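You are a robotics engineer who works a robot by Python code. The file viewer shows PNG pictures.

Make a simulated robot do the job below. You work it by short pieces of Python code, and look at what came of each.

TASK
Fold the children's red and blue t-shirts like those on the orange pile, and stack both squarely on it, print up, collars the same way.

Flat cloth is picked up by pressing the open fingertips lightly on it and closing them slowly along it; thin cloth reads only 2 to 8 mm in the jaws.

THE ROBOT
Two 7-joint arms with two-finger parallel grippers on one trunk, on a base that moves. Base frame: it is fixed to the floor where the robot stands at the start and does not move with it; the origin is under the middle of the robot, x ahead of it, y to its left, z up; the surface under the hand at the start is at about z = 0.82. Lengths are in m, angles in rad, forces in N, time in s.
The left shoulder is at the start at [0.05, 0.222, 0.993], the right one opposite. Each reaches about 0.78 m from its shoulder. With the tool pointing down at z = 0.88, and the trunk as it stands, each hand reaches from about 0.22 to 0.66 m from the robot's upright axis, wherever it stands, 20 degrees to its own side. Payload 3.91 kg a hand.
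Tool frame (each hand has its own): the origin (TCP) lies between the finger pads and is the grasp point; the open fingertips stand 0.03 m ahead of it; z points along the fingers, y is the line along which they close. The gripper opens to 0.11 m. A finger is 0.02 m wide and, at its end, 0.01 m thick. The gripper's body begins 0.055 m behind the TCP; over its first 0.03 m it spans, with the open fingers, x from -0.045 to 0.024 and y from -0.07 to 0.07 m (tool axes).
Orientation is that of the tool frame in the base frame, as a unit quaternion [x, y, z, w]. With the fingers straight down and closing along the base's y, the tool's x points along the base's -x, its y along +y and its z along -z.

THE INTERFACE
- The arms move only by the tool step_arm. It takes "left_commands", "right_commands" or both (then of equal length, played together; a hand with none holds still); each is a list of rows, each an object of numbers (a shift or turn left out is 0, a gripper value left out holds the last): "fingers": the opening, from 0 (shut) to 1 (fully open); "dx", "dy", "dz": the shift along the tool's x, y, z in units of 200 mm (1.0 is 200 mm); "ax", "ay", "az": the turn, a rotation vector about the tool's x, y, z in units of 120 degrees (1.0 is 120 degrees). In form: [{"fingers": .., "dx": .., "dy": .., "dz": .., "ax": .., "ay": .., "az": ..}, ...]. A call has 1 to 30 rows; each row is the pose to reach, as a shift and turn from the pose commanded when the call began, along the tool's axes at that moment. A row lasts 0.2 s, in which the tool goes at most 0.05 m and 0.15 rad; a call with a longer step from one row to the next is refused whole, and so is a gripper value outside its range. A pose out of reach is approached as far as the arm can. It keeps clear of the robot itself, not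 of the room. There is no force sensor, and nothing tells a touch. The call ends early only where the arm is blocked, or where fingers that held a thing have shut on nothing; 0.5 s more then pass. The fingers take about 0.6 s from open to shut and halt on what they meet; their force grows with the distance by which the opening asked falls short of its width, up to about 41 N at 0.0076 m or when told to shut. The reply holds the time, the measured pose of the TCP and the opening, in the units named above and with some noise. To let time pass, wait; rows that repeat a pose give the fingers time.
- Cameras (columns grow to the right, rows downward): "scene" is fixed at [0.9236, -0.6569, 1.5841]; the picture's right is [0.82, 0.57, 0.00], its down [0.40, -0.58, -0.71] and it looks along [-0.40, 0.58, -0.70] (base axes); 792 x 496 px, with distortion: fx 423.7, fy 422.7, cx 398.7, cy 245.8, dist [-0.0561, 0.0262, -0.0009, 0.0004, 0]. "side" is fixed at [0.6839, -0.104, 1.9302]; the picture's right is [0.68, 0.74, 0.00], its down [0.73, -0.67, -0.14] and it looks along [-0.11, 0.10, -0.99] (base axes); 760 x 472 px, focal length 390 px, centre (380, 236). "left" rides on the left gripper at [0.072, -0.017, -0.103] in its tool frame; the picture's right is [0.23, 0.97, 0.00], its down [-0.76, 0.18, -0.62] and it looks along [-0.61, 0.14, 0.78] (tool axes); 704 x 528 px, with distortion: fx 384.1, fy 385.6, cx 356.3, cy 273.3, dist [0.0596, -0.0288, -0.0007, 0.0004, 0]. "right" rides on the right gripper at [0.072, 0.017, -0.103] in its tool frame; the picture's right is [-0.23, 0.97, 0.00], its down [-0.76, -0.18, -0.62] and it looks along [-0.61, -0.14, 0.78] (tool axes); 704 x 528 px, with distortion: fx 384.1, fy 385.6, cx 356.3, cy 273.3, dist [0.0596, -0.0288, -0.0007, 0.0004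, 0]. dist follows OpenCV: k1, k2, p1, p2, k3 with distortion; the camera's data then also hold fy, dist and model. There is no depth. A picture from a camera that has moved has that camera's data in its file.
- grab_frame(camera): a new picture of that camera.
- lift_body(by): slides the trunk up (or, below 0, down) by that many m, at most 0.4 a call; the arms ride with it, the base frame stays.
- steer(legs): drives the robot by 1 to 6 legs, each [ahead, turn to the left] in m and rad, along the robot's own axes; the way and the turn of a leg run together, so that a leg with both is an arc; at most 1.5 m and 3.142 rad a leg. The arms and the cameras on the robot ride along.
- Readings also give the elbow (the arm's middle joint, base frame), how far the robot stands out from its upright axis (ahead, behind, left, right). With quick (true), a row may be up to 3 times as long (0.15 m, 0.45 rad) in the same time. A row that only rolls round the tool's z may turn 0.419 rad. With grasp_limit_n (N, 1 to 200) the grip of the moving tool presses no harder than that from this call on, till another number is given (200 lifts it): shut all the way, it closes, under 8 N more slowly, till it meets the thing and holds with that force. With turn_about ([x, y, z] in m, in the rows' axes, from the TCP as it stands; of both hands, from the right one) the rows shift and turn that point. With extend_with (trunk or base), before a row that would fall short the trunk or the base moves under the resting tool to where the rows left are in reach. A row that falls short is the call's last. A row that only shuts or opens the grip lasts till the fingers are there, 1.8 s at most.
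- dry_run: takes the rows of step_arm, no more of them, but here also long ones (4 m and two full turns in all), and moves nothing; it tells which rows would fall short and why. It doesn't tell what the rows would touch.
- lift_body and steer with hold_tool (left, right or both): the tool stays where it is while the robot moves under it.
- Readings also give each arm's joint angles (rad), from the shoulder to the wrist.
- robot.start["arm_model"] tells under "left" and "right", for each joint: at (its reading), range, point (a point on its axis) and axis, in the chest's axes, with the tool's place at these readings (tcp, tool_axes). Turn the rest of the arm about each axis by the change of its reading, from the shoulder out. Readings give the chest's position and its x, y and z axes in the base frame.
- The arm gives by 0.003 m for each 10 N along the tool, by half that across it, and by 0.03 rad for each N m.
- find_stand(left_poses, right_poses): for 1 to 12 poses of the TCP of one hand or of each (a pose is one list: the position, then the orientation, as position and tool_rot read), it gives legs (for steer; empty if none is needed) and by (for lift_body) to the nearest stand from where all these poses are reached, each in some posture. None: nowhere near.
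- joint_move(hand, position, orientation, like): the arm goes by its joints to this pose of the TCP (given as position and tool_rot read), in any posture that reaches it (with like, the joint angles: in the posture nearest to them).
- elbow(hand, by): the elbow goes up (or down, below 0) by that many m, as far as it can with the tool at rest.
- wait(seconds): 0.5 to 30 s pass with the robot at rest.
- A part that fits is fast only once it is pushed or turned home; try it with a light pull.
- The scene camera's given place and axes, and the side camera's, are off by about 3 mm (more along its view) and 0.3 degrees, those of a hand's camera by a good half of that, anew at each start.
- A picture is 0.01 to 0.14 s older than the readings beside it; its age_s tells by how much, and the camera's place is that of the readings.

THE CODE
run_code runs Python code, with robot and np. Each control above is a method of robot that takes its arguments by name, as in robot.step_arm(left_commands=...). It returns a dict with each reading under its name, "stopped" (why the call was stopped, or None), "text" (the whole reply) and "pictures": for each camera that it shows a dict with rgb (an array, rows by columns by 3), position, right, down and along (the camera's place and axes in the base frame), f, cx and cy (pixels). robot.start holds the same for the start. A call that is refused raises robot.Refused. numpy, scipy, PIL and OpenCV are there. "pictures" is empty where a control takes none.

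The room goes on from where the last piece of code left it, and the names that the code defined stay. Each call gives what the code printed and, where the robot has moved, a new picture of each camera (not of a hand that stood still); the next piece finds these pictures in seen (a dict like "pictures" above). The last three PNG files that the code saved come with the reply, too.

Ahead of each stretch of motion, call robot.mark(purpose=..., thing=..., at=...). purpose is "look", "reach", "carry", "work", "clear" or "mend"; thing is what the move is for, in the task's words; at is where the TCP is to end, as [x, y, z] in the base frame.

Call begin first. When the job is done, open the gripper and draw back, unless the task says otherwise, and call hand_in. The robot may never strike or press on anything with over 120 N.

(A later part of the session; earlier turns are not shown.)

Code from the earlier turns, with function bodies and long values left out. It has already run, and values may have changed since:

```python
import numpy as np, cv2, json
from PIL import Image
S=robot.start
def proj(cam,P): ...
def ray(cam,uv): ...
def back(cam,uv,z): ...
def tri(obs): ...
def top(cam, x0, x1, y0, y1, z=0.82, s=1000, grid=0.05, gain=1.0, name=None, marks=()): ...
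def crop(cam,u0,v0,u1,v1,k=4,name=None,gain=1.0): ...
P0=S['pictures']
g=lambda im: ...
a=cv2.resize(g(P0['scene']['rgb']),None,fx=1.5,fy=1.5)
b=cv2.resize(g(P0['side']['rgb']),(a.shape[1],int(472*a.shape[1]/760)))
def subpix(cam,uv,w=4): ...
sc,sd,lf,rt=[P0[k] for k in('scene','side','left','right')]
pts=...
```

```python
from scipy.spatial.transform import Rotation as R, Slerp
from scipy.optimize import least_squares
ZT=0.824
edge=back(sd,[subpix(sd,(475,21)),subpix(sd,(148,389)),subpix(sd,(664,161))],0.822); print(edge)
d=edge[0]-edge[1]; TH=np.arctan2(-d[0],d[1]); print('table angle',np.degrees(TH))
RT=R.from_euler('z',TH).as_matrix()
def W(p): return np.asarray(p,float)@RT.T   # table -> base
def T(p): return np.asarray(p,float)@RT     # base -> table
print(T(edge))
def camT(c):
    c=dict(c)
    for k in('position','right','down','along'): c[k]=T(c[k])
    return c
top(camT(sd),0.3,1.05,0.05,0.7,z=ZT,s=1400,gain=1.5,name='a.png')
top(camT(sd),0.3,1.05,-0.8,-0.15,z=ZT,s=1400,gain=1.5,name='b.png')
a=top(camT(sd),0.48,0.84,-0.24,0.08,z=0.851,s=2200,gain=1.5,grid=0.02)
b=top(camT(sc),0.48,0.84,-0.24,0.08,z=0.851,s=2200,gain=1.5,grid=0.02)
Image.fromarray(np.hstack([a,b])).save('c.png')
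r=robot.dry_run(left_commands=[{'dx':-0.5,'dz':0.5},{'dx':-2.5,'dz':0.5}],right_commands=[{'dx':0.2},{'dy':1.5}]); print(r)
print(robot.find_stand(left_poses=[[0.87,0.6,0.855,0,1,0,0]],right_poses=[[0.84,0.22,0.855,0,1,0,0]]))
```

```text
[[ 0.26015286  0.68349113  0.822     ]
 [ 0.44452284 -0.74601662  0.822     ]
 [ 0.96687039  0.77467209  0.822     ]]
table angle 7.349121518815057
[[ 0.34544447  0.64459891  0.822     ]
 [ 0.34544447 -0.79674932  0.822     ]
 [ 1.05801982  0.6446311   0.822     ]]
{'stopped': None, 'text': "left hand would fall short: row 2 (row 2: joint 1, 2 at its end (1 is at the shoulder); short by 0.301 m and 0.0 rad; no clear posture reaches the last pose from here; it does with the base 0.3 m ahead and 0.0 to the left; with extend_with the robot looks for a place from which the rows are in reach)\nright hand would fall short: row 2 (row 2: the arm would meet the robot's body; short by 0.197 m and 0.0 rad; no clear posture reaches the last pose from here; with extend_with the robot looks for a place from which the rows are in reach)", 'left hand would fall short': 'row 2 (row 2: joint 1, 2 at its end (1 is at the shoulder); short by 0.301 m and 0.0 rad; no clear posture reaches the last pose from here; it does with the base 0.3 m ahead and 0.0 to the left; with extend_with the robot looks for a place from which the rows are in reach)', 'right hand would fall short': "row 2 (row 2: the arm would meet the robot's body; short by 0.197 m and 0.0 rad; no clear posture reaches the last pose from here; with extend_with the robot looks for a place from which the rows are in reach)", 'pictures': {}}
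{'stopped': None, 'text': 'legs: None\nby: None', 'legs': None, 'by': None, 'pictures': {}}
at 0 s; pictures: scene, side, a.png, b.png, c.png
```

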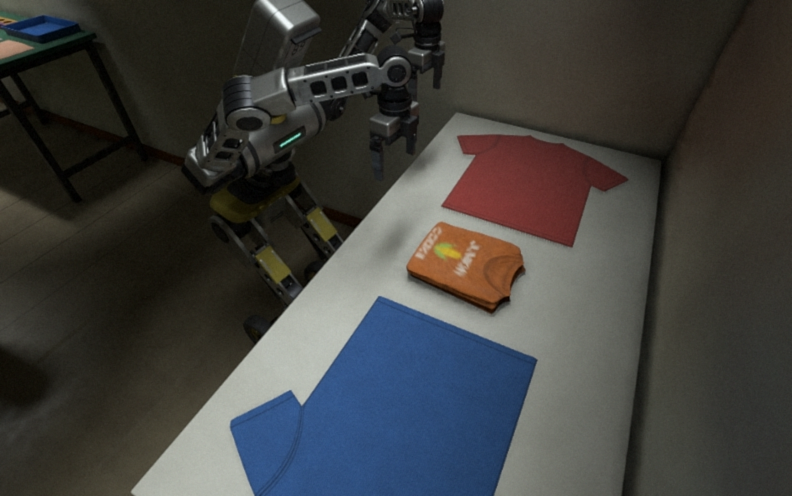

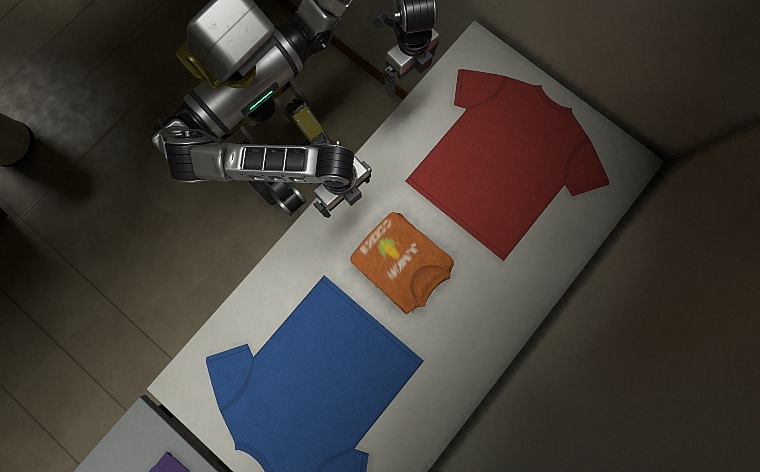

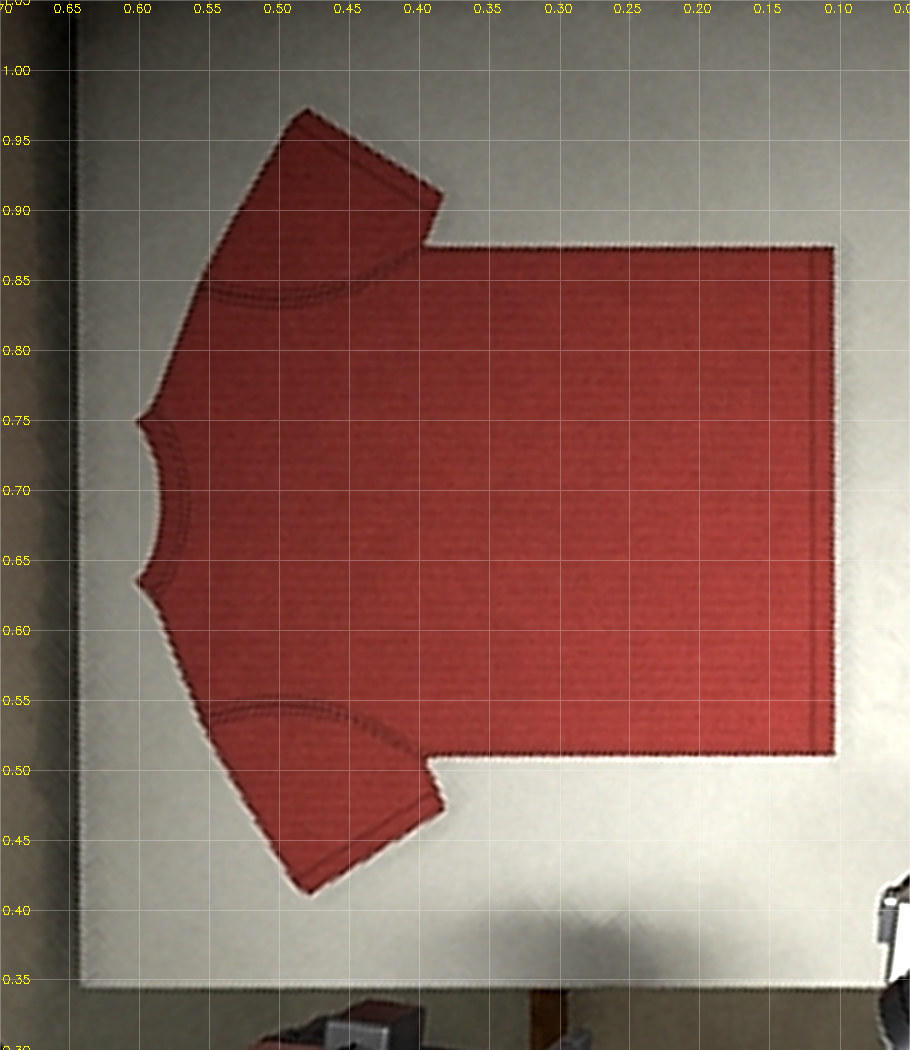

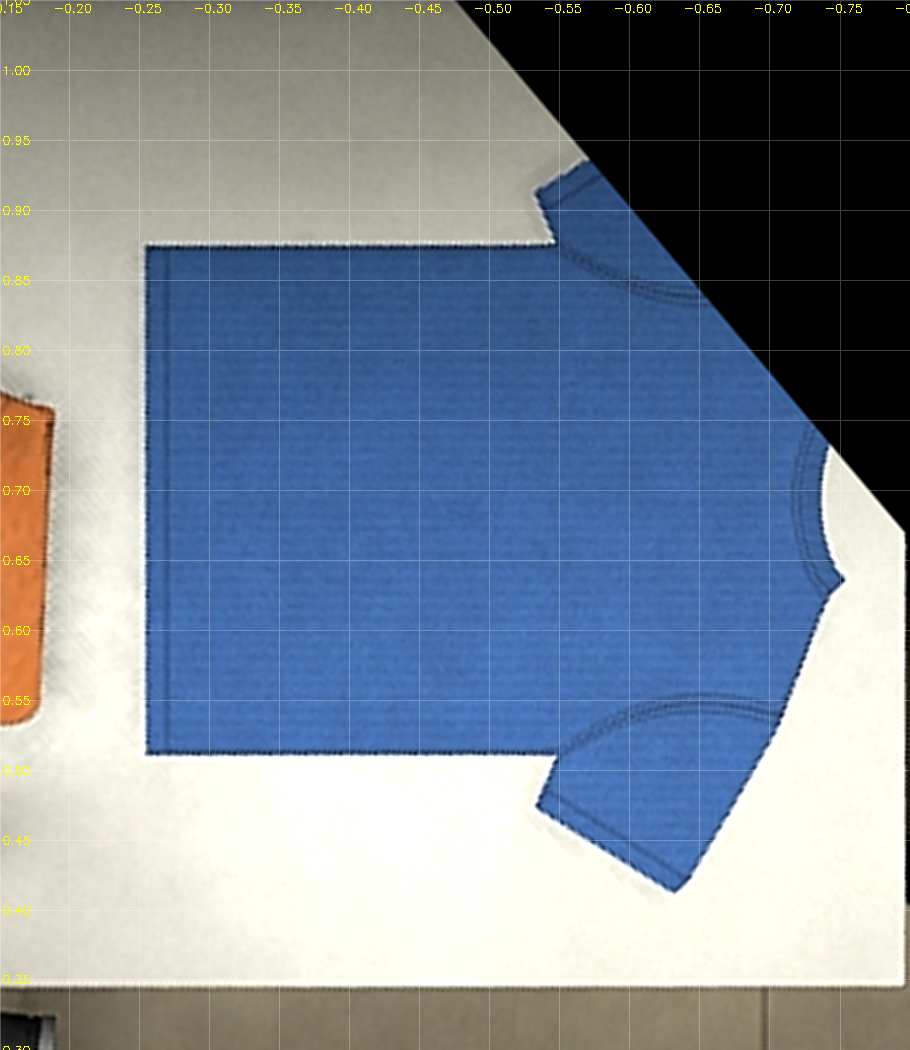

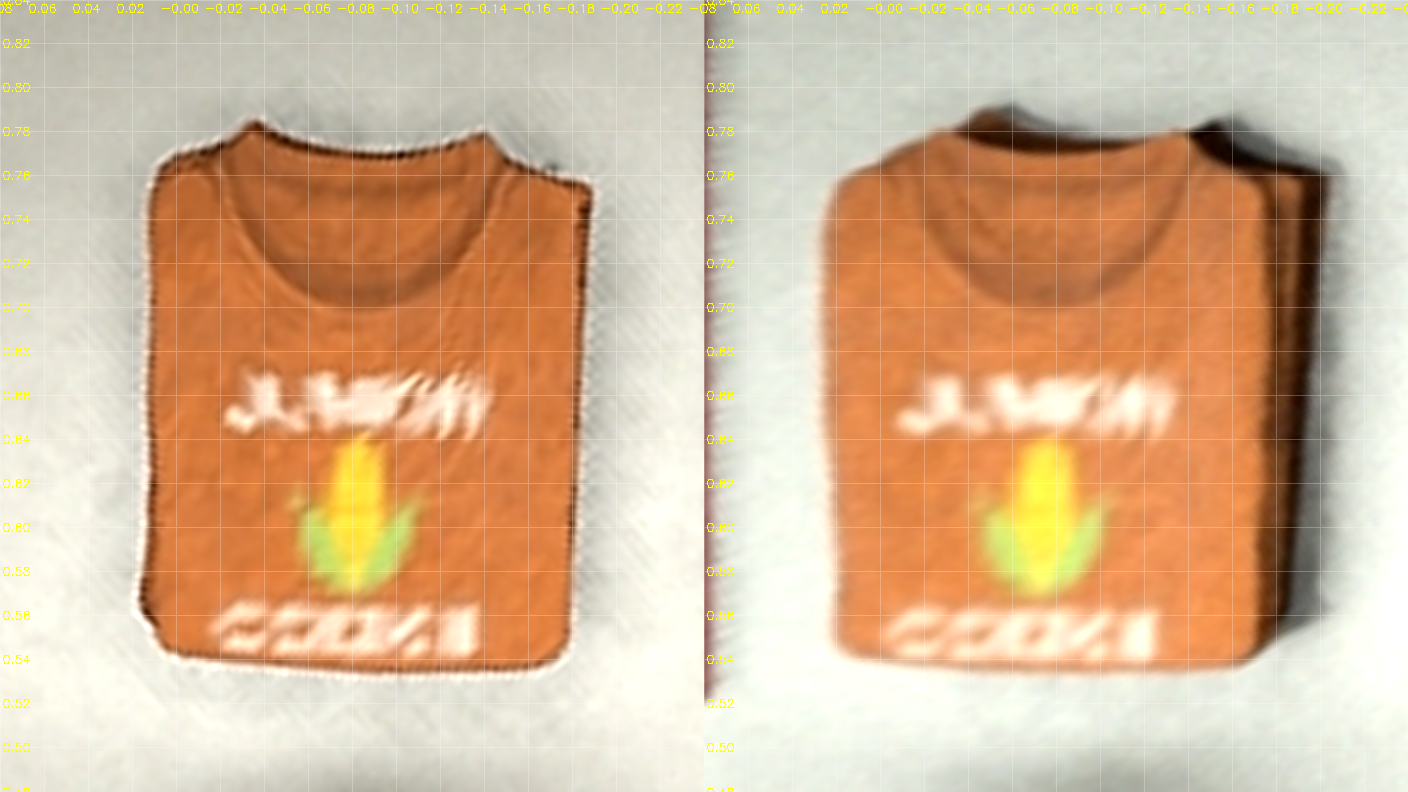

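```python
def ori(yaw=0,lean_u=0,lean_v=0):
    # table frame; yaw(deg) 0: closing along v, camera toward -u.  lean: hand leans toward +u / +v (deg)
    base=R.from_euler('z',yaw,degrees=True)*R.from_quat([0,1,0,0])
    return R.from_rotvec(np.radians([-lean_v,lean_u,0]))*base
RTr=R.from_matrix(RT)
def pose7(p,r): return [*W(p).round(4).tolist(),*(RTr*r).as_quat().round(4).tolist()]
for u in (0.7,0.8,0.86,0.95):
    print(u, robot.find_stand(right_poses=[pose7([u,0.12,0.855],ori())])['text'])
for du in (0,0.05,0.1,0.15,0.2):
    print('both',du, robot.find_stand(left_poses=[pose7([0.95-du,0.47,0.855],ori())],right_poses=[pose7([0.86-du,0.12,0.855],ori())])['text'])
print(robot.find_stand(left_poses=[pose7([0.43,0.47,0.855],ori()),pose7([0.75,0.47,0.865],ori())],right_poses=[pose7([0.52,0.12,0.855],ori()),pose7([0.66,0.12,0.865],ori())])['text'])

AM=S['arm_model']
class Arm:
    def __init__(s,h):
        m=AM[h]; s.h=h; s.at=np.array(m['at']); s.lim=np.array(m['range']); s.pt=np.array(m['point']); s.ax=np.array(m['axis']); s.ax/=np.linalg.norm(s.ax,axis=1)[:,None]
        s.tcp=np.array(m['tcp']); s.Rt=R.from_matrix(np.array(m['tool_axes']).T).as_matrix()
        s.K=[np.array([[0,-a[2],a[1]],[a[2],0,-a[0]],[-a[1],a[0],0]]) for a in s.ax]
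    def fk(s,q):
        Rm=np.eye(3); t=np.zeros(3); P=[];A=[]
        for i in range(7):
            P.append(Rm@s.pt[i]+t); A.append(Rm@s.ax[i])
            d=q[i]-s.at[i]; Ri=np.eye(3)+np.sin(d)*s.K[i]+(1-np.cos(d))*s.K[i]@s.K[i]
            t=t+Rm@(s.pt[i]-Ri@s.pt[i]); Rm=Rm@Ri
        return Rm@s.tcp+t,Rm@s.Rt,np.array(P),np.array(A)
    def ik(s,p,Rm,q0,it=60,margin=0.03):
        q=np.array(q0,float)
        for k in range(it):
            x,Rx,P,A=s.fk(q)
            e=np.r_[p-x,0.3*R.from_matrix(Rm@Rx.T).as_rotvec()]
            if np.linalg.norm(e)<2e-4: break
            J=np.vstack([np.cross(A,x-P).T,0.3*A.T]); free=np.ones(7,bool)
            for _ in range(4):
                Jf=J*free; dq=Jf.T@np.linalg.solve(Jf@Jf.T+4e-4*np.eye(6),e)
                bad=free&(((q<=s.lim[:,0]+margin+1e-9)&(dq<0))|((q>=s.lim[:,1]-margin-1e-9)&(dq>0)))
                if not bad.any(): break
                free&=~bad
            m=np.abs(dq).max(); dq*=min(1,0.3/max(m,1e-9))
            q=np.clip(q+dq,s.lim[:,0]+margin,s.lim[:,1]-margin)
        return q,np.linalg.norm(e)
ARM={h:Arm(h) for h in('left','right')}
for h in ARM:
    x,Rx,P,A=ARM[h].fk(S[h+'_joint angles']); print(h,x,P[[1,3,5]].round(3), np.linalg.norm(P[3]-P[1]),np.linalg.norm(P[5]-P[3]))
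    x,Rx,P,A=ARM[h].fk(np.zeros(7)); print(' zero',x.round(3),P.round(3).tolist(),A.round(2).tolist(),Rx.round(2).tolist())
```

```text
0.7 legs: [[0.0, 0.983], [0.2704, 0.0], [0.0, -0.721]]
by: 0.0
0.8 legs: [[0.0, 0.785], [0.2121, 0.0], [0.0, 0.262]]
by: -0.1
0.86 legs: [[0.0, 0.983], [0.2704, 0.0], [0.0, 0.065]]
by: -0.1
0.95 legs: None
by: None
both 0 legs: None
by: None
both 0.05 legs: None
by: None
both 0.1 legs: [[0.0, 0.785], [0.3182, 0.0], [0.0, -0.785]]
by: -0.1
both 0.15 legs: [[0.0, 0.785], [0.3182, 0.0], [0.0, -0.785]]
by: -0.1
both 0.2 legs: [[0.0, 0.785], [0.3182, 0.0], [0.0, -0.785]]
by: -0.1
legs: [[0.0, 0.588], [0.2704, 0.0], [0.0, -0.588]]
by: -0.1
left [0.35190875 0.28863287 0.10070587] [[0.05  0.222 0.   ]
 [0.109 0.424 0.212]
 [0.352 0.289 0.291]] 0.2982512355941672 0.2887123140707344
 zero [ 0.05   0.222 -0.776] [[0.05, 0.158, 0.0], [0.05, 0.222, 0.0], [0.05, 0.222, -0.089], [0.07, 0.222, -0.298], [0.05, 0.222, -0.39], [0.05, 0.222, -0.586], [0.05, 0.222, -0.641]] [[0.0, -1.0, 0.0], [1.0, 0.0, 0.0], [-0.0, -0.0, 1.0], [-0.0, -1.0, 0.0], [-0.0, -0.0, 1.0], [-0.0, -1.0, -0.0], [-0.0, -0.0, 1.0]] [[-1.0, 0.0, 0.0], [0.0, 1.0, 0.0], [-0.0, 0.0, -1.0]]
right [ 0.46511199 -0.01299121  0.08678988] [[ 0.05  -0.222  0.   ]
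 [ 0.251 -0.198  0.219]
 [ 0.465 -0.013  0.277]] 0.29825720442834786 0.28862706060755455
 zero [ 0.05  -0.222 -0.776] [[0.05, -0.158, 0.0], [0.05, -0.222, 0.0], [0.05, -0.222, -0.089], [0.07, -0.222, -0.298], [0.05, -0.222, -0.39], [0.05, -0.222, -0.586], [0.05, -0.222, -0.641]] [[0.0, -1.0, 0.0], [-1.0, 0.0, 0.0], [-0.0, 0.0, -1.0], [-0.0, -1.0, -0.0], [-0.0, 0.0, -1.0], [-0.0, -1.0, -0.0], [-0.0, 0.0, -1.0]] [[-1.0, 0.0, -0.0], [0.0, 1.0, 0.0], [0.0, 0.0, -1.0]]
at 0 s; pictures: scene, side
```

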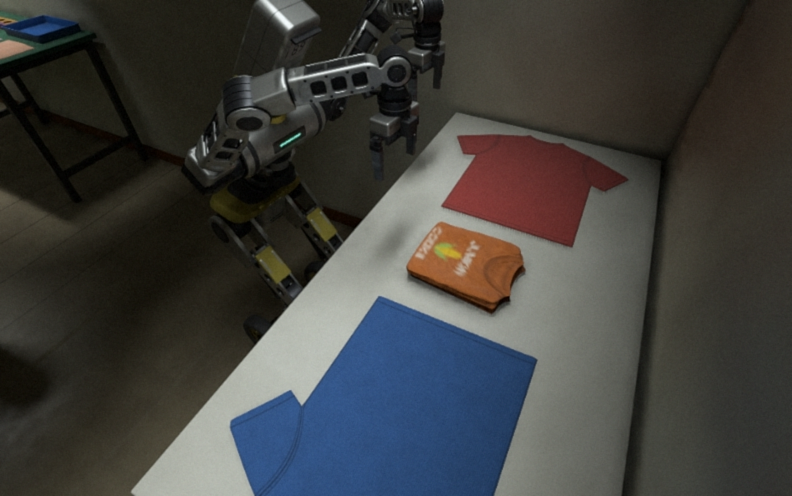

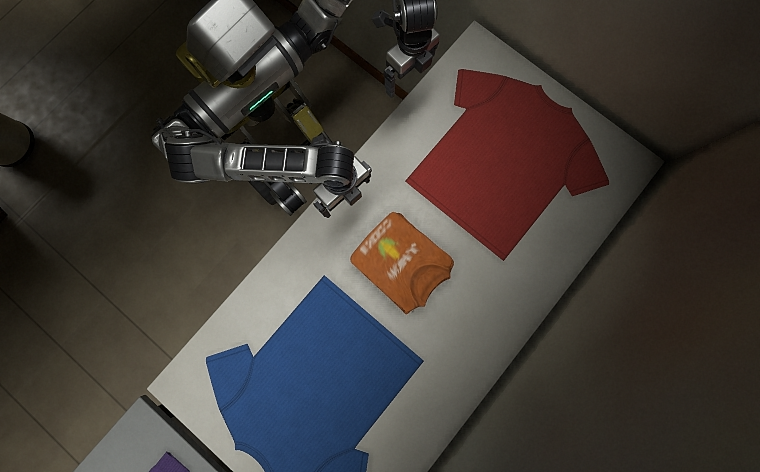

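```python
for p in ([-0.3,-1.0,0.9],[-0.3,-1.2,0.9],[-0.3,-1.5,0.9],[0.0,-1.05,0.9]):
    print(p, robot.find_stand(right_poses=[[*p,0,1,0,0]])['text'].replace('\n',' '))
def g(im,p=0.5): return (255*(im/255.)**p).astype(np.uint8)
def avg(c,n=6):
    ims=[robot.grab_frame(camera=c)['pictures'][c] for _ in range(n)]
    d=dict(ims[-1]); d['rgb']=np.mean([i['rgb'] for i in ims],0).astype(np.uint8); return d
sc2=avg('scene'); sd2=avg('side')
def draw(cam,im,u0,v0,k,polys):
    for poly,col in polys:
        uv=((proj(cam,np.array(poly))+0.5-[u0,v0])*k).astype(np.int32); cv2.polylines(im,[uv],False,col,1)
    return im
polys=[]
for z,col in ((0.88,(255,0,0)),(0.82,(0,255,0)),(0.76,(0,128,255))):
    polys.append(([[0.1,-0.15,z],[0.1,0.15,z]],col)); polys.append(([[0,0,z],[0.1,0,z]],col))
polys.append(([[0,0,0.6],[0,0,1.0]],(255,255,0)))
a=draw(sc2,g(crop(sc2,190,100,360,260,5)),190,100,5,polys); b=draw(sd2,g(crop(sd2,180,60,350,220,5)),180,60,5,polys)
Image.fromarray(np.hstack([a,b])).save('a.png')
a=g(crop(lf,400,0,704,80,4),0.4); Image.fromarray(a).save('b.png')
```

```text
[-0.3, -1.0, 0.9] legs: [[0.0, 1.19], [-0.4039, 0.0], [0.0, -1.19]] by: 0.0
[-0.3, -1.2, 0.9] legs: [[0.0, 1.052], [-0.6047, 0.0], [0.0, -1.052]] by: 0.0
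[-0.3, -1.5, 0.9] legs: [[0.0, 1.222], [-0.8779, 0.0], [0.0, -1.222]] by: 0.0
[0.0, -1.05, 0.9] legs: [[0.0, -1.571], [0.375, 0.0], [0.0, 1.571]] by: 0.0
at 0 s; pictures: scene, side, a.png, b.png
```

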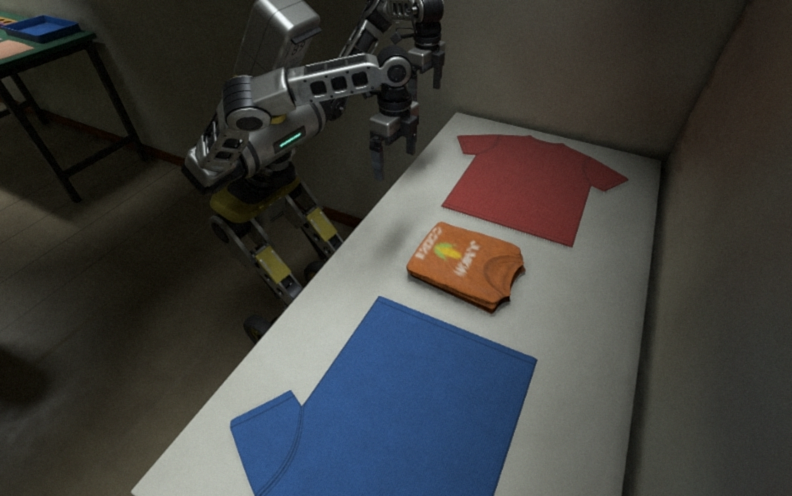

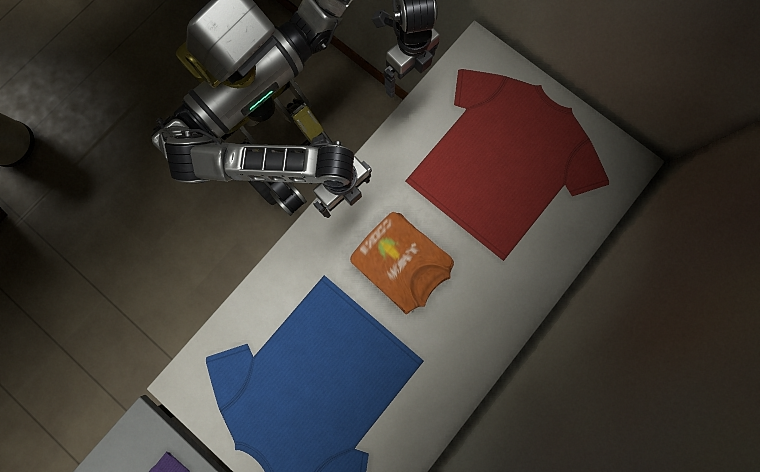

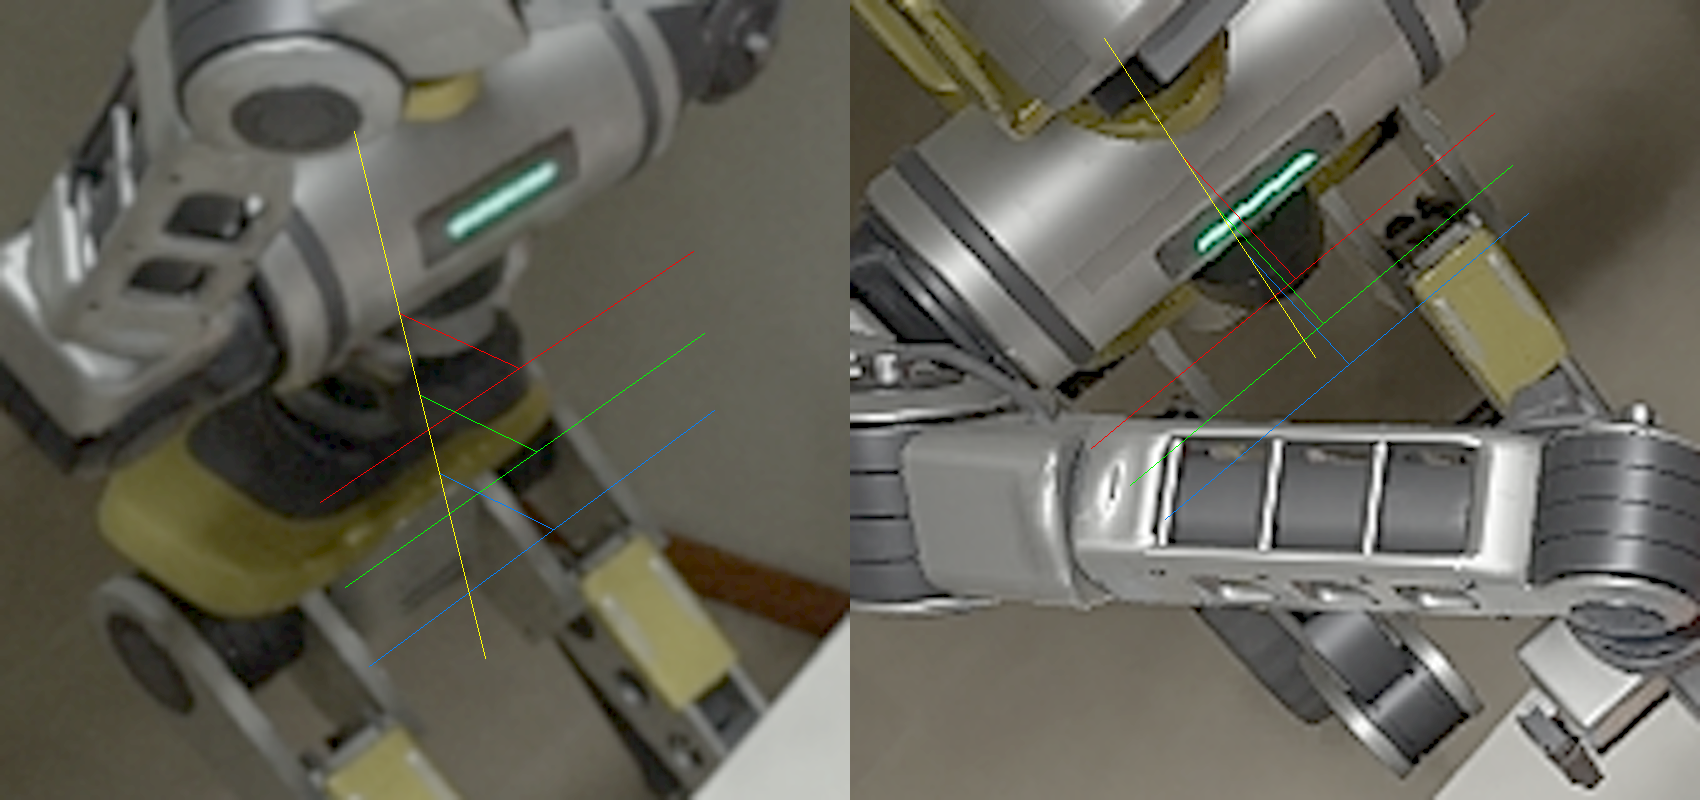

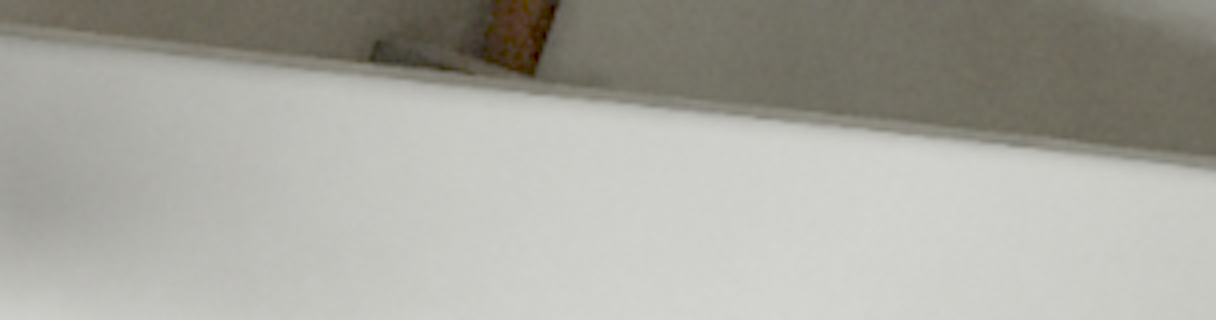

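```python
WALL=0.662; ZS=0.823
def rotz(a): c,s=np.cos(a),np.sin(a); return np.array([[c,-s,0],[s,c,0],[0,0,1]])
def spheres(h,q,stand):
    x,Rx,P,A=ARM[h].fk(q); sh,el,wr=P[1],P[3],P[5]
    L=[(sh,.075)]+[(sh+(el-sh)*t,.05) for t in(.3,.5,.75)]+[(el,.058)]+[(el+(wr-el)*t,.042) for t in(.25,.5,.75)]+[(wr,.05)]
    for p,r in (((0,0,-.135),.04),((-.008,-.045,-.085),.036),((-.008,0,-.085),.038),((-.008,.045,-.085),.036),((.078,0,-.11),.027),((0,0,-.025),.02)):
        L.append((x+Rx@np.array(p),r))
    C=np.array([l[0] for l in L]); r=np.array([l[1] for l in L])
    return C,r
def toT(C,stand): u,v,hd,z=stand; return C@rotz(np.radians(hd)).T+[u,v,z]
def clear1(h,q,stand):
    C,r=spheres(h,q,stand); CT=toT(C,stand)
    wall=(WALL-CT[:,1]-r).min()
    m=CT[:-1,0]+r[:-1]>0.345
    tab=((CT[:-1,2]-r[:-1]-ZS)[m]).min() if m.any() else 1
    c=C[3:]; rr=r[3:]
    ch=(np.linalg.norm(c-np.c_[np.full(len(c),.05),np.clip(c[:,1],-.16,.16),np.zeros(len(c))],axis=1)-rr-.072).min()
    hd=(np.linalg.norm(c-np.clip(c,[-.05,-.075,.1],[.13,.075,.38]),axis=1)-rr).min()
    return wall,tab,min(ch,hd)
def clear2(ql,qr,stand):
    a,ra=spheres('left',ql,stand); b,rb=spheres('right',qr,stand)
    return (np.linalg.norm(a[:,None]-b[None],axis=2)-ra[:,None]-rb[None]).min()
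def local(p,r,stand):
    u,v,hd,z=stand; M=rotz(-np.radians(hd)); return M@(np.array(p)-[u,v,z]),M@r.as_matrix()
def family(h,p,r,stand,n=36):
    # analytic postures over the swivel angle (normal shoulder branch)
    a=ARM[h]; pl,Rl=local(p,r,stand); sg=1 if h=='left' else -1
    sh=np.array([.05,.2222*sg,0]); wr=pl-0.19*Rl[:,2]; d=np.linalg.norm(wr-sh); l1,l2=.29825,.2887
    if d>l1+l2-0.002 or d<0.1: return []
    e=(wr-sh)/d; t=(d*d+l1*l1-l2*l2)/(2*d); rad=np.sqrt(max(l1*l1-t*t,0))
    up=np.array([0,0,1.])-e*e[2]; up/=np.linalg.norm(up); out=np.cross(up,e)*sg
    q4=np.pi-np.arccos((l1*l1+l2*l2-d*d)/(2*l1*l2))+np.arctan(.02/.2976)+np.arctan(.02/.288)
    res=[]
    for sw in np.linspace(-np.pi,np.pi,n,endpoint=False):
        el=sh+e*t+rad*(np.cos(sw)*up+np.sin(sw)*out)
        # frame of the upper arm
        q0=np.array([0,0,0,q4,0,0,0.]); x0,R0,P,A=a.fk(q0)
        def fr(e_,w_):
            a1=w_/np.linalg.norm(w_); a2=e_-a1*(e_@a1); a2/=np.linalg.norm(a2); return np.c_[a1,a2,np.cross(a1,a2)]
        M=fr(el-sh,wr-sh)@fr(P[3]-P[1],P[5]-P[1]).T
        y,xx,z=R.from_matrix(M).as_euler('YXZ'); q=np.array([-y,xx*sg,z*sg,q4,0,0,0])
        if q[0]<-1.5:q[0]+=2*np.pi
        x1,R1,P1,A1=a.fk(q); F=R1@np.diag([-1,1,-1.]); N=F.T@Rl@np.diag([-1,1,-1.])
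        z1,y1,z2=R.from_matrix(N).as_euler('ZYZ')
        for (b1,b2,b3) in ((z1,y1,z2),(z1+np.pi,-y1,z2+np.pi)):
            qq=q.copy(); qq[4:]=(np.array([b1*sg,-b2,b3*sg])+np.pi)%(2*np.pi)-np.pi
            mg=np.minimum(qq-a.lim[:,0],a.lim[:,1]-qq).min()
            if mg>0.0: res.append((np.degrees(sw),qq,mg))
    return res
st0=(0,0,0,0.9931)
for h in ARM:
    f=family(h,[0.35,0.2 if h=='left' else -0.2,1.0],ori(),st0,n=18)
    for sw,q,mg in f:
        x,Rx,P,A=ARM[h].fk(q); print(h,round(sw),q.round(2),round(mg,2),x.round(3),np.abs(Rx-ori().as_matrix()).max().round(3))
```

```text
left 60 [ 2.7   0.76 -2.26  1.96  2.33 -1.51  0.89] 0.26 [0.35  0.2   0.007] 0.0
left 60 [ 2.7   0.76 -2.26  1.96 -0.81  1.51 -2.25] 0.26 [0.35  0.2   0.007] 0.0
left 80 [ 2.33  0.88 -1.78  1.96  2.15 -1.74  1.08] 0.26 [0.35  0.2   0.007] 0.0
left 80 [ 2.33  0.88 -1.78  1.96 -0.99  1.74 -2.07] 0.26 [0.35  0.2   0.007] 0.0
left 100 [ 1.88  0.87 -1.24  1.96  2.01 -2.    1.22] 0.01 [0.35  0.2   0.007] 0.0
left 100 [ 1.88  0.87 -1.24  1.96 -1.14  2.   -1.92] 0.01 [0.35  0.2   0.007] 0.0
right 60 [ 2.7   0.76 -2.26  1.96  2.33 -1.51  0.89] 0.26 [ 0.35  -0.2    0.007] 0.0
right 60 [ 2.7   0.76 -2.26  1.96 -0.81  1.51 -2.25] 0.26 [ 0.35  -0.2    0.007] 0.0
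right 80 [ 2.33  0.88 -1.78  1.96  2.15 -1.74  1.08] 0.26 [ 0.35  -0.2    0.007] 0.0
right 80 [ 2.33  0.88 -1.78  1.96 -0.99  1.74 -2.07] 0.26 [ 0.35  -0.2    0.007] 0.0
right 100 [ 1.88  0.87 -1.24  1.96  2.01 -2.    1.22] 0.01 [ 0.35  -0.2    0.007] 0.0
right 100 [ 1.88  0.87 -1.24  1.96 -1.14  2.   -1.92] 0.01 [ 0.35  -0.2    0.007] 0.0
at 0 s; pictures: none, as the robot has not moved
```

```python
def tcp(tip,r): return np.array(tip,float)-0.03*r.apply([0,0,1])
def rep(h,tip,r,stand):
    f=[x for x in family(h,tcp(tip,r),r,stand,n=72) if x[1][5]>0 and x[2]>0.05]
    if not f: return 'X'
    ok=[(sw%360,clear1(h,q,stand)) for sw,q,mg in f]
    ok=[(s,c) for s,c in ok if c[1]>0.01 and c[2]>0]
    if not ok: return 'coll'
    sws=[s for s,c in ok]; w=[c[0] for s,c in ok]
    return f'sw{min(sws):.0f}-{max(sws):.0f}'+(f' w{min(w)*100:.0f}/{max(w)*100:.0f}' if h=='left' else '')
for z in (0.99,1.1,1.2):
  for stand in [(0.14,0.12,0,z),(0.14,0.18,0,z),(0.14,0.23,0,z),(0.2,0.12,0,z),(0.2,0.12,15,z),(0.2,0.18,15,z),(0.24,0.12,15,z)]:
    print(stand,'|',' | '.join(rep('left',t,ori(y,lu),stand) for t,y,lu in [((0.44,0.47,ZS),90,0),((0.59,0.47,ZS+0.14),90,0),((0.745,0.47,ZS),90,0),((0.945,0.47,ZS),180,-35)]),
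       '||',' | '.join(rep('right',t,ori(y,lu),stand) for t,y,lu in [((0.52,0.13,ZS),0,-25),((0.665,0.13,ZS),0,20),((0.865,0.13,ZS),0,-25)]))
```

```text
(0.14, 0.12, 0, 0.99) | sw95-335 w-4/14 | sw65-330 w2/14 | sw45-325 w13/14 | X || sw5-105 | X | X
(0.14, 0.18, 0, 0.99) | sw80-105 w-9/-8 | sw55-325 w-2/14 | sw45-325 w8/14 | X || sw5-105 | sw35-95 | X
(0.14, 0.23, 0, 0.99) | sw70-105 w-12/-10 | sw50-95 w-5/-0 | sw40-320 w5/13 | X || sw25-110 | sw35-90 | X
(0.2, 0.12, 0, 0.99) | sw105-345 w-3/14 | sw75-335 w-0/14 | sw50-325 w6/14 | sw40-325 w11/11 || sw5-95 | sw30-100 | sw30-145
(0.2, 0.12, 15, 0.99) | sw75-105 w-4/-3 | sw50-95 w2/7 | sw40-320 w13/14 | X || sw5-90 | sw40-105 | sw40-140
(0.2, 0.18, 15, 0.99) | sw60-105 w-9/-5 | sw40-95 w-2/5 | sw35-140 w8/12 | X || X | sw45-100 | sw45-135
(0.24, 0.12, 15, 0.99) | sw85-105 w-4/-4 | sw55-95 w0/5 | sw40-125 w7/12 | X || X | sw35-105 | sw40-130
(0.14, 0.12, 0, 1.1) | sw85-120 w-4/1 | sw65-330 w0/14 | sw40-320 w13/14 | X || sw20-125 | X | X
(0.14, 0.18, 0, 1.1) | sw75-115 w-9/-6 | sw60-105 w-4/-1 | sw40-320 w8/14 | X || sw25-125 | sw40-150 | X
(0.14, 0.23, 0, 1.1) | sw65-115 w-12/-9 | sw55-105 w-7/-3 | sw40-320 w5/13 | X || sw40-130 | sw40-125 | X
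(0.2, 0.12, 0, 1.1) | sw95-335 w-3/14 | sw75-330 w-2/14 | sw50-320 w6/14 | X || sw25-110 | sw35-125 | sw35-145
(0.2, 0.12, 15, 1.1) | sw70-120 w-4/0 | sw50-105 w-0/5 | sw40-320 w13/14 | X || sw15-105 | sw40-120 | sw40-200
(0.2, 0.18, 15, 1.1) | sw60-115 w-9/-6 | sw45-105 w-4/2 | sw40-215 w8/14 | X || X | sw45-115 | sw45-145
(0.24, 0.12, 15, 1.1) | sw80-115 w-4/-1 | sw55-105 w-2/3 | sw40-320 w7/14 | X || sw20-100 | sw40-120 | sw40-195
(0.14, 0.12, 0, 1.2) | sw70-315 w-3/14 | sw60-325 w0/14 | X | X || sw35-200 | X | X
(0.14, 0.18, 0, 1.2) | sw65-140 w-8/4 | sw55-120 w-4/-1 | sw40-320 w13/14 | X || sw45-205 | X | X
(0.14, 0.23, 0, 1.2) | sw60-140 w-11/-1 | sw55-120 w-7/-3 | sw40-320 w9/13 | X || sw50-195 | X | X
(0.2, 0.12, 0, 1.2) | sw75-310 w-3/14 | sw70-325 w-2/14 | sw45-320 w8/14 | X || sw40-210 | sw40-170 | X
(0.2, 0.12, 15, 1.2) | sw60-140 w-4/9 | sw50-120 w-0/4 | X | X || sw45-215 | sw40-140 | sw40-210
(0.2, 0.18, 15, 1.2) | sw60-140 w-8/3 | sw45-120 w-5/1 | sw40-320 w12/14 | X || sw55-215 | sw45-135 | sw40-140
(0.24, 0.12, 15, 1.2) | sw65-140 w-4/10 | sw55-115 w-2/2 | sw40-320 w10/14 | X || sw40-220 | sw45-135 | sw40-200
at 0 s; pictures: none, as the robot has not moved
```

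```python
for z in (0.99,1.06):
  for stand in [(0.235,0.03,0,z),(0.235,0.07,0,z),(0.235,0.10,0,z),(0.235,0.07,-8,z),(0.235,0.07,8,z),(0.25,0.07,0,z)]:
    print(stand,'\n  L',' | '.join(rep('left',t,ori(y,lu,lv),stand) for t,y,lu,lv in [((0.44,0.47,ZS),90,0,0),((0.59,0.47,ZS+0.14),90,10,0),((0.745,0.47,ZS),90,20,0),((0.945,0.47,ZS),180,-35,0),((0.79,0.47,ZS+.14),180,-45,0),((0.64,0.47,ZS),180,-55,0)]),
       '\n  R',' | '.join(rep('right',t,ori(y,lu),stand) for t,y,lu in [((0.52,0.13,ZS),0,-15),((0.665,0.13,ZS),0,30),((0.865,0.13,ZS),0,-25),((0.72,0.13,ZS),0,-55)]))
```

```text
(0.235, 0.03, 0, 0.99) 
  L sw255-350 w14/14 | sw285-350 w14/14 | sw45-325 w14/14 | sw45-325 w11/11 | sw85-345 w7/11 | sw0-355 w8/11 
  R sw15-100 | X | X | coll
(0.235, 0.07, 0, 0.99) 
  L sw255-350 w14/14 | sw80-345 w5/14 | sw45-325 w14/14 | sw45-325 w11/11 | sw80-340 w3/11 | sw100-355 w4/11 
  R sw15-100 | sw30-90 | sw30-145 | coll
(0.235, 0.1, 0, 0.99) 
  L X | sw75-340 w3/14 | sw45-325 w12/14 | sw45-325 w11/11 | sw75-335 w1/11 | X 
  R sw10-100 | sw30-95 | sw30-145 | coll
(0.235, 0.07, -8, 0.99) 
  L X | sw290-355 w14/14 | sw55-335 w12/14 | sw55-330 w11/11 | sw0-355 w3/11 | sw110-355 w8/11 
  R sw15-105 | X | X | coll
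(0.235, 0.07, 8, 0.99) 
  L sw105-355 w2/14 | sw65-330 w6/14 | X | X | sw65-330 w4/11 | sw90-335 w1/11 
  R sw10-100 | sw30-100 | sw30-145 | coll
(0.25, 0.07, 0, 0.99) 
  L X | sw305-345 w14/14 | sw50-325 w13/14 | sw50-325 w11/11 | sw85-340 w3/11 | sw105-355 w5/11 
  R sw15-100 | sw30-95 | sw25-145 | coll
(0.235, 0.03, 0, 1.06) 
  L sw0-355 w9/14 | sw85-345 w7/14 | sw40-325 w14/14 | sw40-325 w11/11 | sw80-345 w6/11 | sw20-345 w9/11 
  R sw35-110 | X | X | coll
(0.235, 0.07, 0, 1.06) 
  L sw0-355 w5/14 | sw80-340 w3/14 | sw45-325 w14/14 | sw45-325 w11/11 | sw80-335 w3/11 | sw35-340 w4/11 
  R sw25-110 | sw35-110 | sw35-145 | coll
(0.235, 0.1, 0, 1.06) 
  L X | sw80-335 w0/14 | sw45-325 w12/14 | sw45-325 w11/11 | sw75-330 w0/11 | sw90-330 w-0/11 
  R sw15-110 | sw35-110 | sw35-145 | coll
(0.235, 0.07, -8, 1.06) 
  L X | sw0-355 w14/14 | sw50-330 w12/14 | sw50-325 w11/11 | sw100-355 w3/11 | sw10-335 w8/11 
  R sw35-110 | X | X | coll
(0.235, 0.07, 8, 1.06) 
  L sw95-330 w2/14 | sw65-330 w4/14 | X | X | sw65-325 w3/11 | sw80-320 w1/11 
  R sw15-105 | sw35-110 | sw35-145 | coll
(0.25, 0.07, 0, 1.06) 
  L X | sw85-340 w3/14 | sw45-325 w13/14 | sw45-325 w11/11 | sw85-340 w2/11 | sw15-340 w5/11 
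  R sw25-110 | sw30-110 | sw30-145 | coll
at 0 s; pictures: none, as the robot has not moved
```

```python
LAST=dict(S); CMD={}; OPEN={'left':0.11,'right':0.11}
def meas(h,r=None):
    r=r or LAST; return T(r[h+'_position']), RTr.inv()*R.from_quat(r[h+'_tool_rot'])
def sync(*hs):
    for h in hs or ('left','right'): CMD[h]=meas(h)
sync()
def stand_now():
    x,y,hd=LAST['robot x, y, heading']; c=T(LAST['chest position']); a=np.array(LAST['chest axes'])[0]
    return (c[0],c[1],np.degrees(np.arctan2(a[1],a[0])-TH),c[2])
def tipof(p,r): return p+0.03*r.apply([0,0,1])
def show(r=None):
    global LAST
    if r is not None:
        LAST={**LAST,**r}
        if r.get('stopped'): print('STOPPED:',r['stopped'])
    st=stand_now(); print('t',LAST['clock'],'stand',np.round(st,3))
    for h in('left','right'):
        p,ro=meas(h); q=np.array(LAST[h+'_joint angles'])
        print(' ',h,'tip',tipof(p,ro).round(4),'err mm',((p-CMD[h][0])*1000).round(1),'rot err',np.degrees((ro*CMD[h][1].inv()).as_rotvec()).round(1),'w',LAST[h+'_grip_width'],'elb',T(LAST[h+'_elbow']).round(3),'q',q.round(2),'clr',np.round(clear1(h,q,st),3))
def rows_for(h,path):
    p0,r0=CMD[h]; out=[]
    for p,r,w in path:
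        d=r0.inv().apply(p-p0)/0.2; a=(r0.inv()*r).as_rotvec()/np.radians(120)
        row=dict(dx=d[0],dy=d[1],dz=d[2],ax=a[0],ay=a[1],az=a[2]); row={k:float(v) for k,v in row.items()}
        if w is not None: row['fingers']=float(np.clip(w/0.11,0,1))
        out.append(row)
    return out
def steps(h,path):
    ps=[CMD[h]]+[(p,r) for p,r,w in path]
    return max(np.linalg.norm(b[0]-a[0]) for a,b in zip(ps,ps[1:])),max((b[1]*a[1].inv()).magnitude() for a,b in zip(ps,ps[1:]))
def simulate(paths,stand=None,q0=None,verbose=True):
    stand=stand or stand_now(); q={h:np.array((q0 or {}).get(h,LAST[h+'_joint angles'])) for h in ARM}
    n=max(len(p) for p in paths.values()); worst={}
    for i in range(n):
        for h,path in paths.items():
            p,r,w=path[i]; pl,Rl=local(p,r,stand); q[h],e=ARM[h].ik(pl,Rl,q[h])
            mg=np.minimum(q[h]-ARM[h].lim[:,0],ARM[h].lim[:,1]-q[h]); c=clear1(h,q[h],stand)
            for k,v in (('-err',-e),('margin',mg.min()),('wall',c[0]),('table',c[1]),('body',c[2])):
                if v<worst.get((h,k),(9,))[0]: worst[(h,k)]=(round(float(v),3),i)+((int(mg.argmin())+1,) if k=='margin' else ())
        v=clear2(q['left'],q['right'],stand)
        if v<worst.get(('both','arms'),(9,))[0]: worst[('both','arms')]=(round(float(v),3),i)
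    if verbose:
        for h in ('left','right','both'): print('   sim',h,{k[1]:v for k,v in worst.items() if k[0]==h}, q[h].round(2) if h in q else '')
    return q,worst
def go(left=None,right=None,dry=False,force=False,**kw):
    paths={h:p for h,p in (('left',left),('right',right)) if p}
    args={h+'_commands':rows_for(h,p) for h,p in paths.items()}
    for h,p in paths.items(): print('  ',h,len(p),'rows, max step',np.round(steps(h,p),3))
    d=robot.dry_run(**args); print('   dry:',d['text'])
    if dry: simulate(paths); return
    if 'fall short:' in d['text'] and 'row' in d['text'] and not force:
        if any('row' in str(v) for k,v in d.items() if 'fall short' in k): raise RuntimeError('would fall short')
    r=robot.step_arm(**args,**kw)
    for h,p in paths.items():
        CMD[h]=p[-1][:2]
        ws=[w for _,_,w in p if w is not None]
        if ws: OPEN[h]=ws[-1]
    show(r); return r
def ease(s): return 0.5*s+0.5*(3*s*s-2*s**3)
def spline(keys,n,e=ease):
    # keys: [(s, tip, rot, opening)], fingertip path, monotone cubic through the keys
    from scipy.interpolate import PchipInterpolator as PC
    ss=[k[0] for k in keys]; f=PC(ss,np.array([k[1] for k in keys],float)); sl=Slerp(ss,R.concatenate([k[2] for k in keys])); out=[]
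    for i in range(1,n+1):
        s=min(e(i/n),1.0); r=sl(s); w=None if keys[0][3] is None else float(np.interp(s,ss,[k[3] for k in keys]))
        out.append((tcp(f(s),r),r,w))
    return out
def here(h,w='cur'): p,r=CMD[h]; return (0,tipof(p,r),r,OPEN[h] if w=='cur' else w)
A=(0.19,0.06,5,1.053)
rL=ori(90); hovL=tcp((0.437,0.474,ZS+0.13),rL)
for sw,q,mg in family('left',hovL,rL,A,72):
    if q[5]>0: print(round(sw),q.round(2),round(mg,2),np.round(clear1('left',q,A),3))
print()
for sw,q,mg in family('left',tcp((0.437,0.474,ZS),rL),rL,A,72):
    if q[5]>0: print(round(sw),q.round(2),round(mg,2),np.round(clear1('left',q,A),3))
```

```text
-105 [ 1.55 -0.37  1.09  2.16  1.31  1.97  2.78] 0.03 [0.138 0.176 0.091]
-100 [ 1.63 -0.4   1.16  2.16  1.28  1.89  2.81] 0.0 [0.138 0.187 0.089]
-40 [ 2.59 -0.34  2.1   2.16  0.73  1.09 -2.99] 0.01 [0.138 0.207 0.042]
-35 [ 2.66 -0.3   2.16  2.16  0.66  1.04 -2.92] 0.08 [0.138 0.207 0.04 ]
-30 [ 2.73 -0.26  2.22  2.16  0.58  1.   -2.85] 0.14 [0.138 0.207 0.042]
-25 [ 2.79 -0.21  2.28  2.16  0.5   0.96 -2.77] 0.18 [0.138 0.207 0.048]
-20 [ 2.84 -0.16  2.33  2.16  0.41  0.92 -2.68] 0.12 [0.138 0.207 0.058]
-15 [ 2.9  -0.1   2.38  2.16  0.31  0.9  -2.59] 0.07 [0.138 0.207 0.072]
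-10 [ 2.95 -0.05  2.43  2.16  0.21  0.88 -2.49] 0.02 [0.138 0.207 0.088]

-65 [ 1.97 -0.39  1.97  2.26  1.42  1.16  2.86] 0.01 [0.138 0.077 0.09 ]
-60 [ 2.05 -0.35  2.04  2.26  1.38  1.08  2.88] 0.05 [0.138 0.077 0.09 ]
-55 [ 2.12 -0.32  2.1   2.26  1.33  1.    2.9 ] 0.08 [0.138 0.077 0.091]
-50 [ 2.19 -0.28  2.16  2.26  1.28  0.92  2.92] 0.08 [0.138 0.077 0.092]
-45 [ 2.25 -0.23  2.22  2.26  1.23  0.85  2.95] 0.05 [0.138 0.077 0.095]
-40 [ 2.31 -0.18  2.27  2.26  1.17  0.77  2.99] 0.01 [0.138 0.077 0.098]
-20 [ 2.53  0.04  2.45  2.26  0.78  0.51 -2.99] 0.01 [0.138 0.077 0.115]
-15 [ 2.58  0.1   2.48  2.26  0.63  0.46 -2.86] 0.08 [0.138 0.077 0.118]
-10 [ 2.63  0.16  2.52  2.26  0.45  0.41 -2.69] 0.05 [0.138 0.077 0.122]
-5 [ 2.67  0.22  2.55  2.26  0.23  0.39 -2.5 ] 0.02 [0.138 0.077 0.125]
95 [-1.03  1.39  1.05  2.26 -1.64  1.64 -1.13] 0.12 [0.026 0.077 0.163]
100 [-0.73  1.34  0.79  2.26 -1.67  1.72 -1.14] 0.26 [0.029 0.077 0.163]
105 [-0.53  1.28  0.64  2.26 -1.71  1.8  -1.15] 0.21 [0.033 0.077 0.162]
110 [-0.39  1.22  0.55  2.26 -1.75  1.87 -1.16] 0.13 [0.038 0.077 0.161]
115 [-0.29  1.15  0.49  2.26 -1.79  1.95 -1.18] 0.05 [0.045 0.077 0.16 ]
at 0 s; pictures: none, as the robot has not moved
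```

```python
def best(h,tip,r,stand,n=48,wmin=0.03):
    b=(-1,None,None)
    for sw,q,mg in family(h,tcp(tip,r),r,stand,n):
        if q[5]<0 or sw<0: continue
        c=clear1(h,q,stand); sc=min(mg,1.45-q[1],(c[0]-wmin)*5,c[1]*8,c[2]*8+0.05,0.5)
        if sc>b[0]: b=(sc,sw,q)
    return b
res=[]
for u in (0.15,0.18,0.21):
  for v in (0.03,0.07,0.11):
    for hd in (10,18,26):
      for z in (0.99,1.06,1.13):
        st=(u,v,hd,z)
        s=[best('left',t,ori(90,lu),st,24)[0] for t,lu in (((0.437,0.474,ZS),0),((0.59,0.474,ZS+0.125),0),((0.73,0.474,ZS+0.005),-5))]
        if min(s)<0: continue
        s+=[best('right',t,ori(-180,lu),st,24)[0] for t,lu in (((0.522,0.135,ZS),-20),((0.665,0.15,ZS),20))]
        res.append((min(s),st,np.round(s,2)))
for r_ in sorted(res,key=lambda x:-x[0])[:12]: print(r_)
```

```text
(np.float64(0.20386675394498274), (0.21, 0.03, 10, 1.13), array([0.23, 0.2 , 0.5 , 0.39, 0.3 ]))
(np.float64(0.20124138185432391), (0.21, 0.03, 18, 1.13), array([0.2 , 0.26, 0.5 , 0.47, 0.5 ]))
(np.float64(0.15281411060353078), (0.21, 0.03, 10, 1.06), array([0.15, 0.25, 0.5 , 0.39, 0.32]))
(np.float64(0.14450554598559134), (0.21, 0.03, 18, 1.06), array([0.14, 0.3 , 0.5 , 0.41, 0.49]))
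(np.float64(0.12984357930006318), (0.21, 0.07, 18, 1.13), array([0.13, 0.18, 0.5 , 0.33, 0.5 ]))
(np.float64(0.12910484196093486), (0.18, 0.03, 10, 1.06), array([0.13, 0.3 , 0.5 , 0.44, 0.21]))
(np.float64(0.12182661472209899), (0.18, 0.07, 10, 1.13), array([0.13, 0.12, 0.5 , 0.48, 0.38]))
(np.float64(0.10656998039540938), (0.21, 0.03, 18, 0.99), array([0.11, 0.3 , 0.5 , 0.41, 0.48]))
(np.float64(0.04165019991155799), (0.21, 0.07, 26, 1.06), array([0.04, 0.31, 0.34, 0.16, 0.5 ]))
(np.float64(0.02666916642969963), (0.21, 0.03, 10, 0.99), array([0.03, 0.3 , 0.5 , 0.41, 0.3 ]))
(np.float64(0.025652120812199364), (0.21, 0.07, 10, 1.13), array([0.12, 0.03, 0.41, 0.42, 0.45]))
(np.float64(0.021113913645052884), (0.18, 0.03, 10, 0.99), array([0.02, 0.3 , 0.5 , 0.44, 0.2 ]))
at 0 s; pictures: none, as the robot has not moved
```

```python
res=[]
for u in (0.23,0.255):
  for v in (0.05,):
    for hd in (-4,2,8,14):
      for z in (1.0,1.06,1.12):
        st=(u,v,hd,z)
        s=[best('left',t,ori(180,lu),st,24)[0] for t,lu in (((0.945,0.47,ZS),-42),((0.79,0.47,ZS+0.125),-35),((0.64,0.47,ZS+0.005),-30))]
        s+=[best('right',t,ori(-180,lu),st,24)[0] for t,lu in (((0.862,0.135,ZS),-30),((0.72,0.15,ZS),-45))]
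        res.append((min(s),st,np.round(s,2)))
for r_ in sorted(res,key=lambda x:-x[0])[:10]: print(r_)
A=(0.21,0.04,14,1.123)
for tip in ((0.437,0.474,ZS),(0.45,0.45,ZS+0.10)):
  print(tip)
  for sw,q,mg in family('left',tcp(tip,rL),rL,A,72):
    if q[5]>0 and sw>0: print(round(sw),q.round(2),round(mg,2),np.round(clear1('left',q,A),3))
```

```text
(np.float64(0.3009578270557798), (0.255, 0.05, 8, 1.06), array([0.34, 0.33, 0.32, 0.46, 0.3 ]))
(np.float64(0.3009402622923538), (0.255, 0.05, 8, 1.12), array([0.34, 0.36, 0.4 , 0.46, 0.3 ]))
(np.float64(0.27731479548630783), (0.255, 0.05, 2, 1.12), array([0.34, 0.34, 0.39, 0.28, 0.3 ]))
(np.float64(0.23554552233908704), (0.23, 0.05, 2, 1.06), array([0.34, 0.34, 0.32, 0.24, 0.3 ]))
(np.float64(0.20813178041707056), (0.255, 0.05, 2, 1.06), array([0.34, 0.3 , 0.21, 0.31, 0.3 ]))
(np.float64(0.19554623669622356), (0.23, 0.05, 2, 1.12), array([0.34, 0.37, 0.4 , 0.2 , 0.3 ]))
(np.float64(0.1265537704565471), (0.255, 0.05, 2, 1.0), array([0.34, 0.26, 0.13, 0.31, 0.3 ]))
(np.float64(0.12301641039322414), (0.255, 0.05, -4, 1.0), array([0.34, 0.23, 0.17, 0.12, 0.27]))
(np.float64(0.12091682906571127), (0.23, 0.05, 2, 1.0), array([0.34, 0.3 , 0.12, 0.24, 0.3 ]))
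(np.float64(0.11533477488690896), (0.255, 0.05, -4, 1.06), array([0.34, 0.29, 0.26, 0.12, 0.26]))
(0.437, 0.474, 0.823)
80 [ 1.79  1.49 -2.09  2.12 -1.72  1.3  -1.17] 0.39 [0.04  0.077 0.163]
85 [ 0.81  1.49 -1.08  2.12 -1.76  1.38 -1.18] 0.39 [0.041 0.077 0.163]
90 [ 0.3   1.44 -0.52  2.12 -1.79  1.45 -1.2 ] 0.39 [0.044 0.077 0.163]
95 [ 0.12  1.37 -0.3   2.12 -1.83  1.53 -1.22] 0.39 [0.048 0.077 0.163]
100 [ 0.05  1.3  -0.18  2.12 -1.87  1.6  -1.24] 0.39 [0.054 0.077 0.162]
105 [ 0.01  1.22 -0.1   2.12 -1.92  1.68 -1.26] 0.33 [0.061 0.077 0.161]
110 [-0.    1.15 -0.05  2.12 -1.96  1.75 -1.29] 0.26 [0.069 0.077 0.159]
115 [-0.01  1.07  0.    2.12 -2.01  1.82 -1.32] 0.19 [0.078 0.077 0.158]
120 [-0.    1.    0.04  2.12 -2.06  1.89 -1.36] 0.12 [0.089 0.077 0.156]
125 [ 0.    0.92  0.08  2.12 -2.11  1.96 -1.4 ] 0.05 [0.1   0.077 0.154]
(0.45, 0.45, 0.9229999999999999)
85 [ 2.35  1.42 -2.33  2.18 -1.47  1.52 -1.1 ] 0.23 [0.04  0.177 0.163]
90 [ 1.85  1.45 -1.79  2.18 -1.51  1.6  -1.09] 0.33 [0.039 0.177 0.163]
95 [ 1.21  1.44 -1.12  2.18 -1.55  1.68 -1.09] 0.33 [0.039 0.177 0.163]
100 [ 0.81  1.4  -0.68  2.18 -1.59  1.76 -1.09] 0.25 [0.04  0.177 0.163]
105 [ 0.62  1.33 -0.44  2.18 -1.63  1.83 -1.09] 0.17 [0.043 0.177 0.162]
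110 [ 0.51  1.26 -0.3   2.18 -1.67  1.91 -1.1 ] 0.09 [0.048 0.177 0.161]
115 [ 0.46  1.19 -0.21  2.18 -1.71  1.99 -1.11] 0.02 [0.054 0.177 0.16 ]
at 0 s; pictures: none, as the robot has not moved
```

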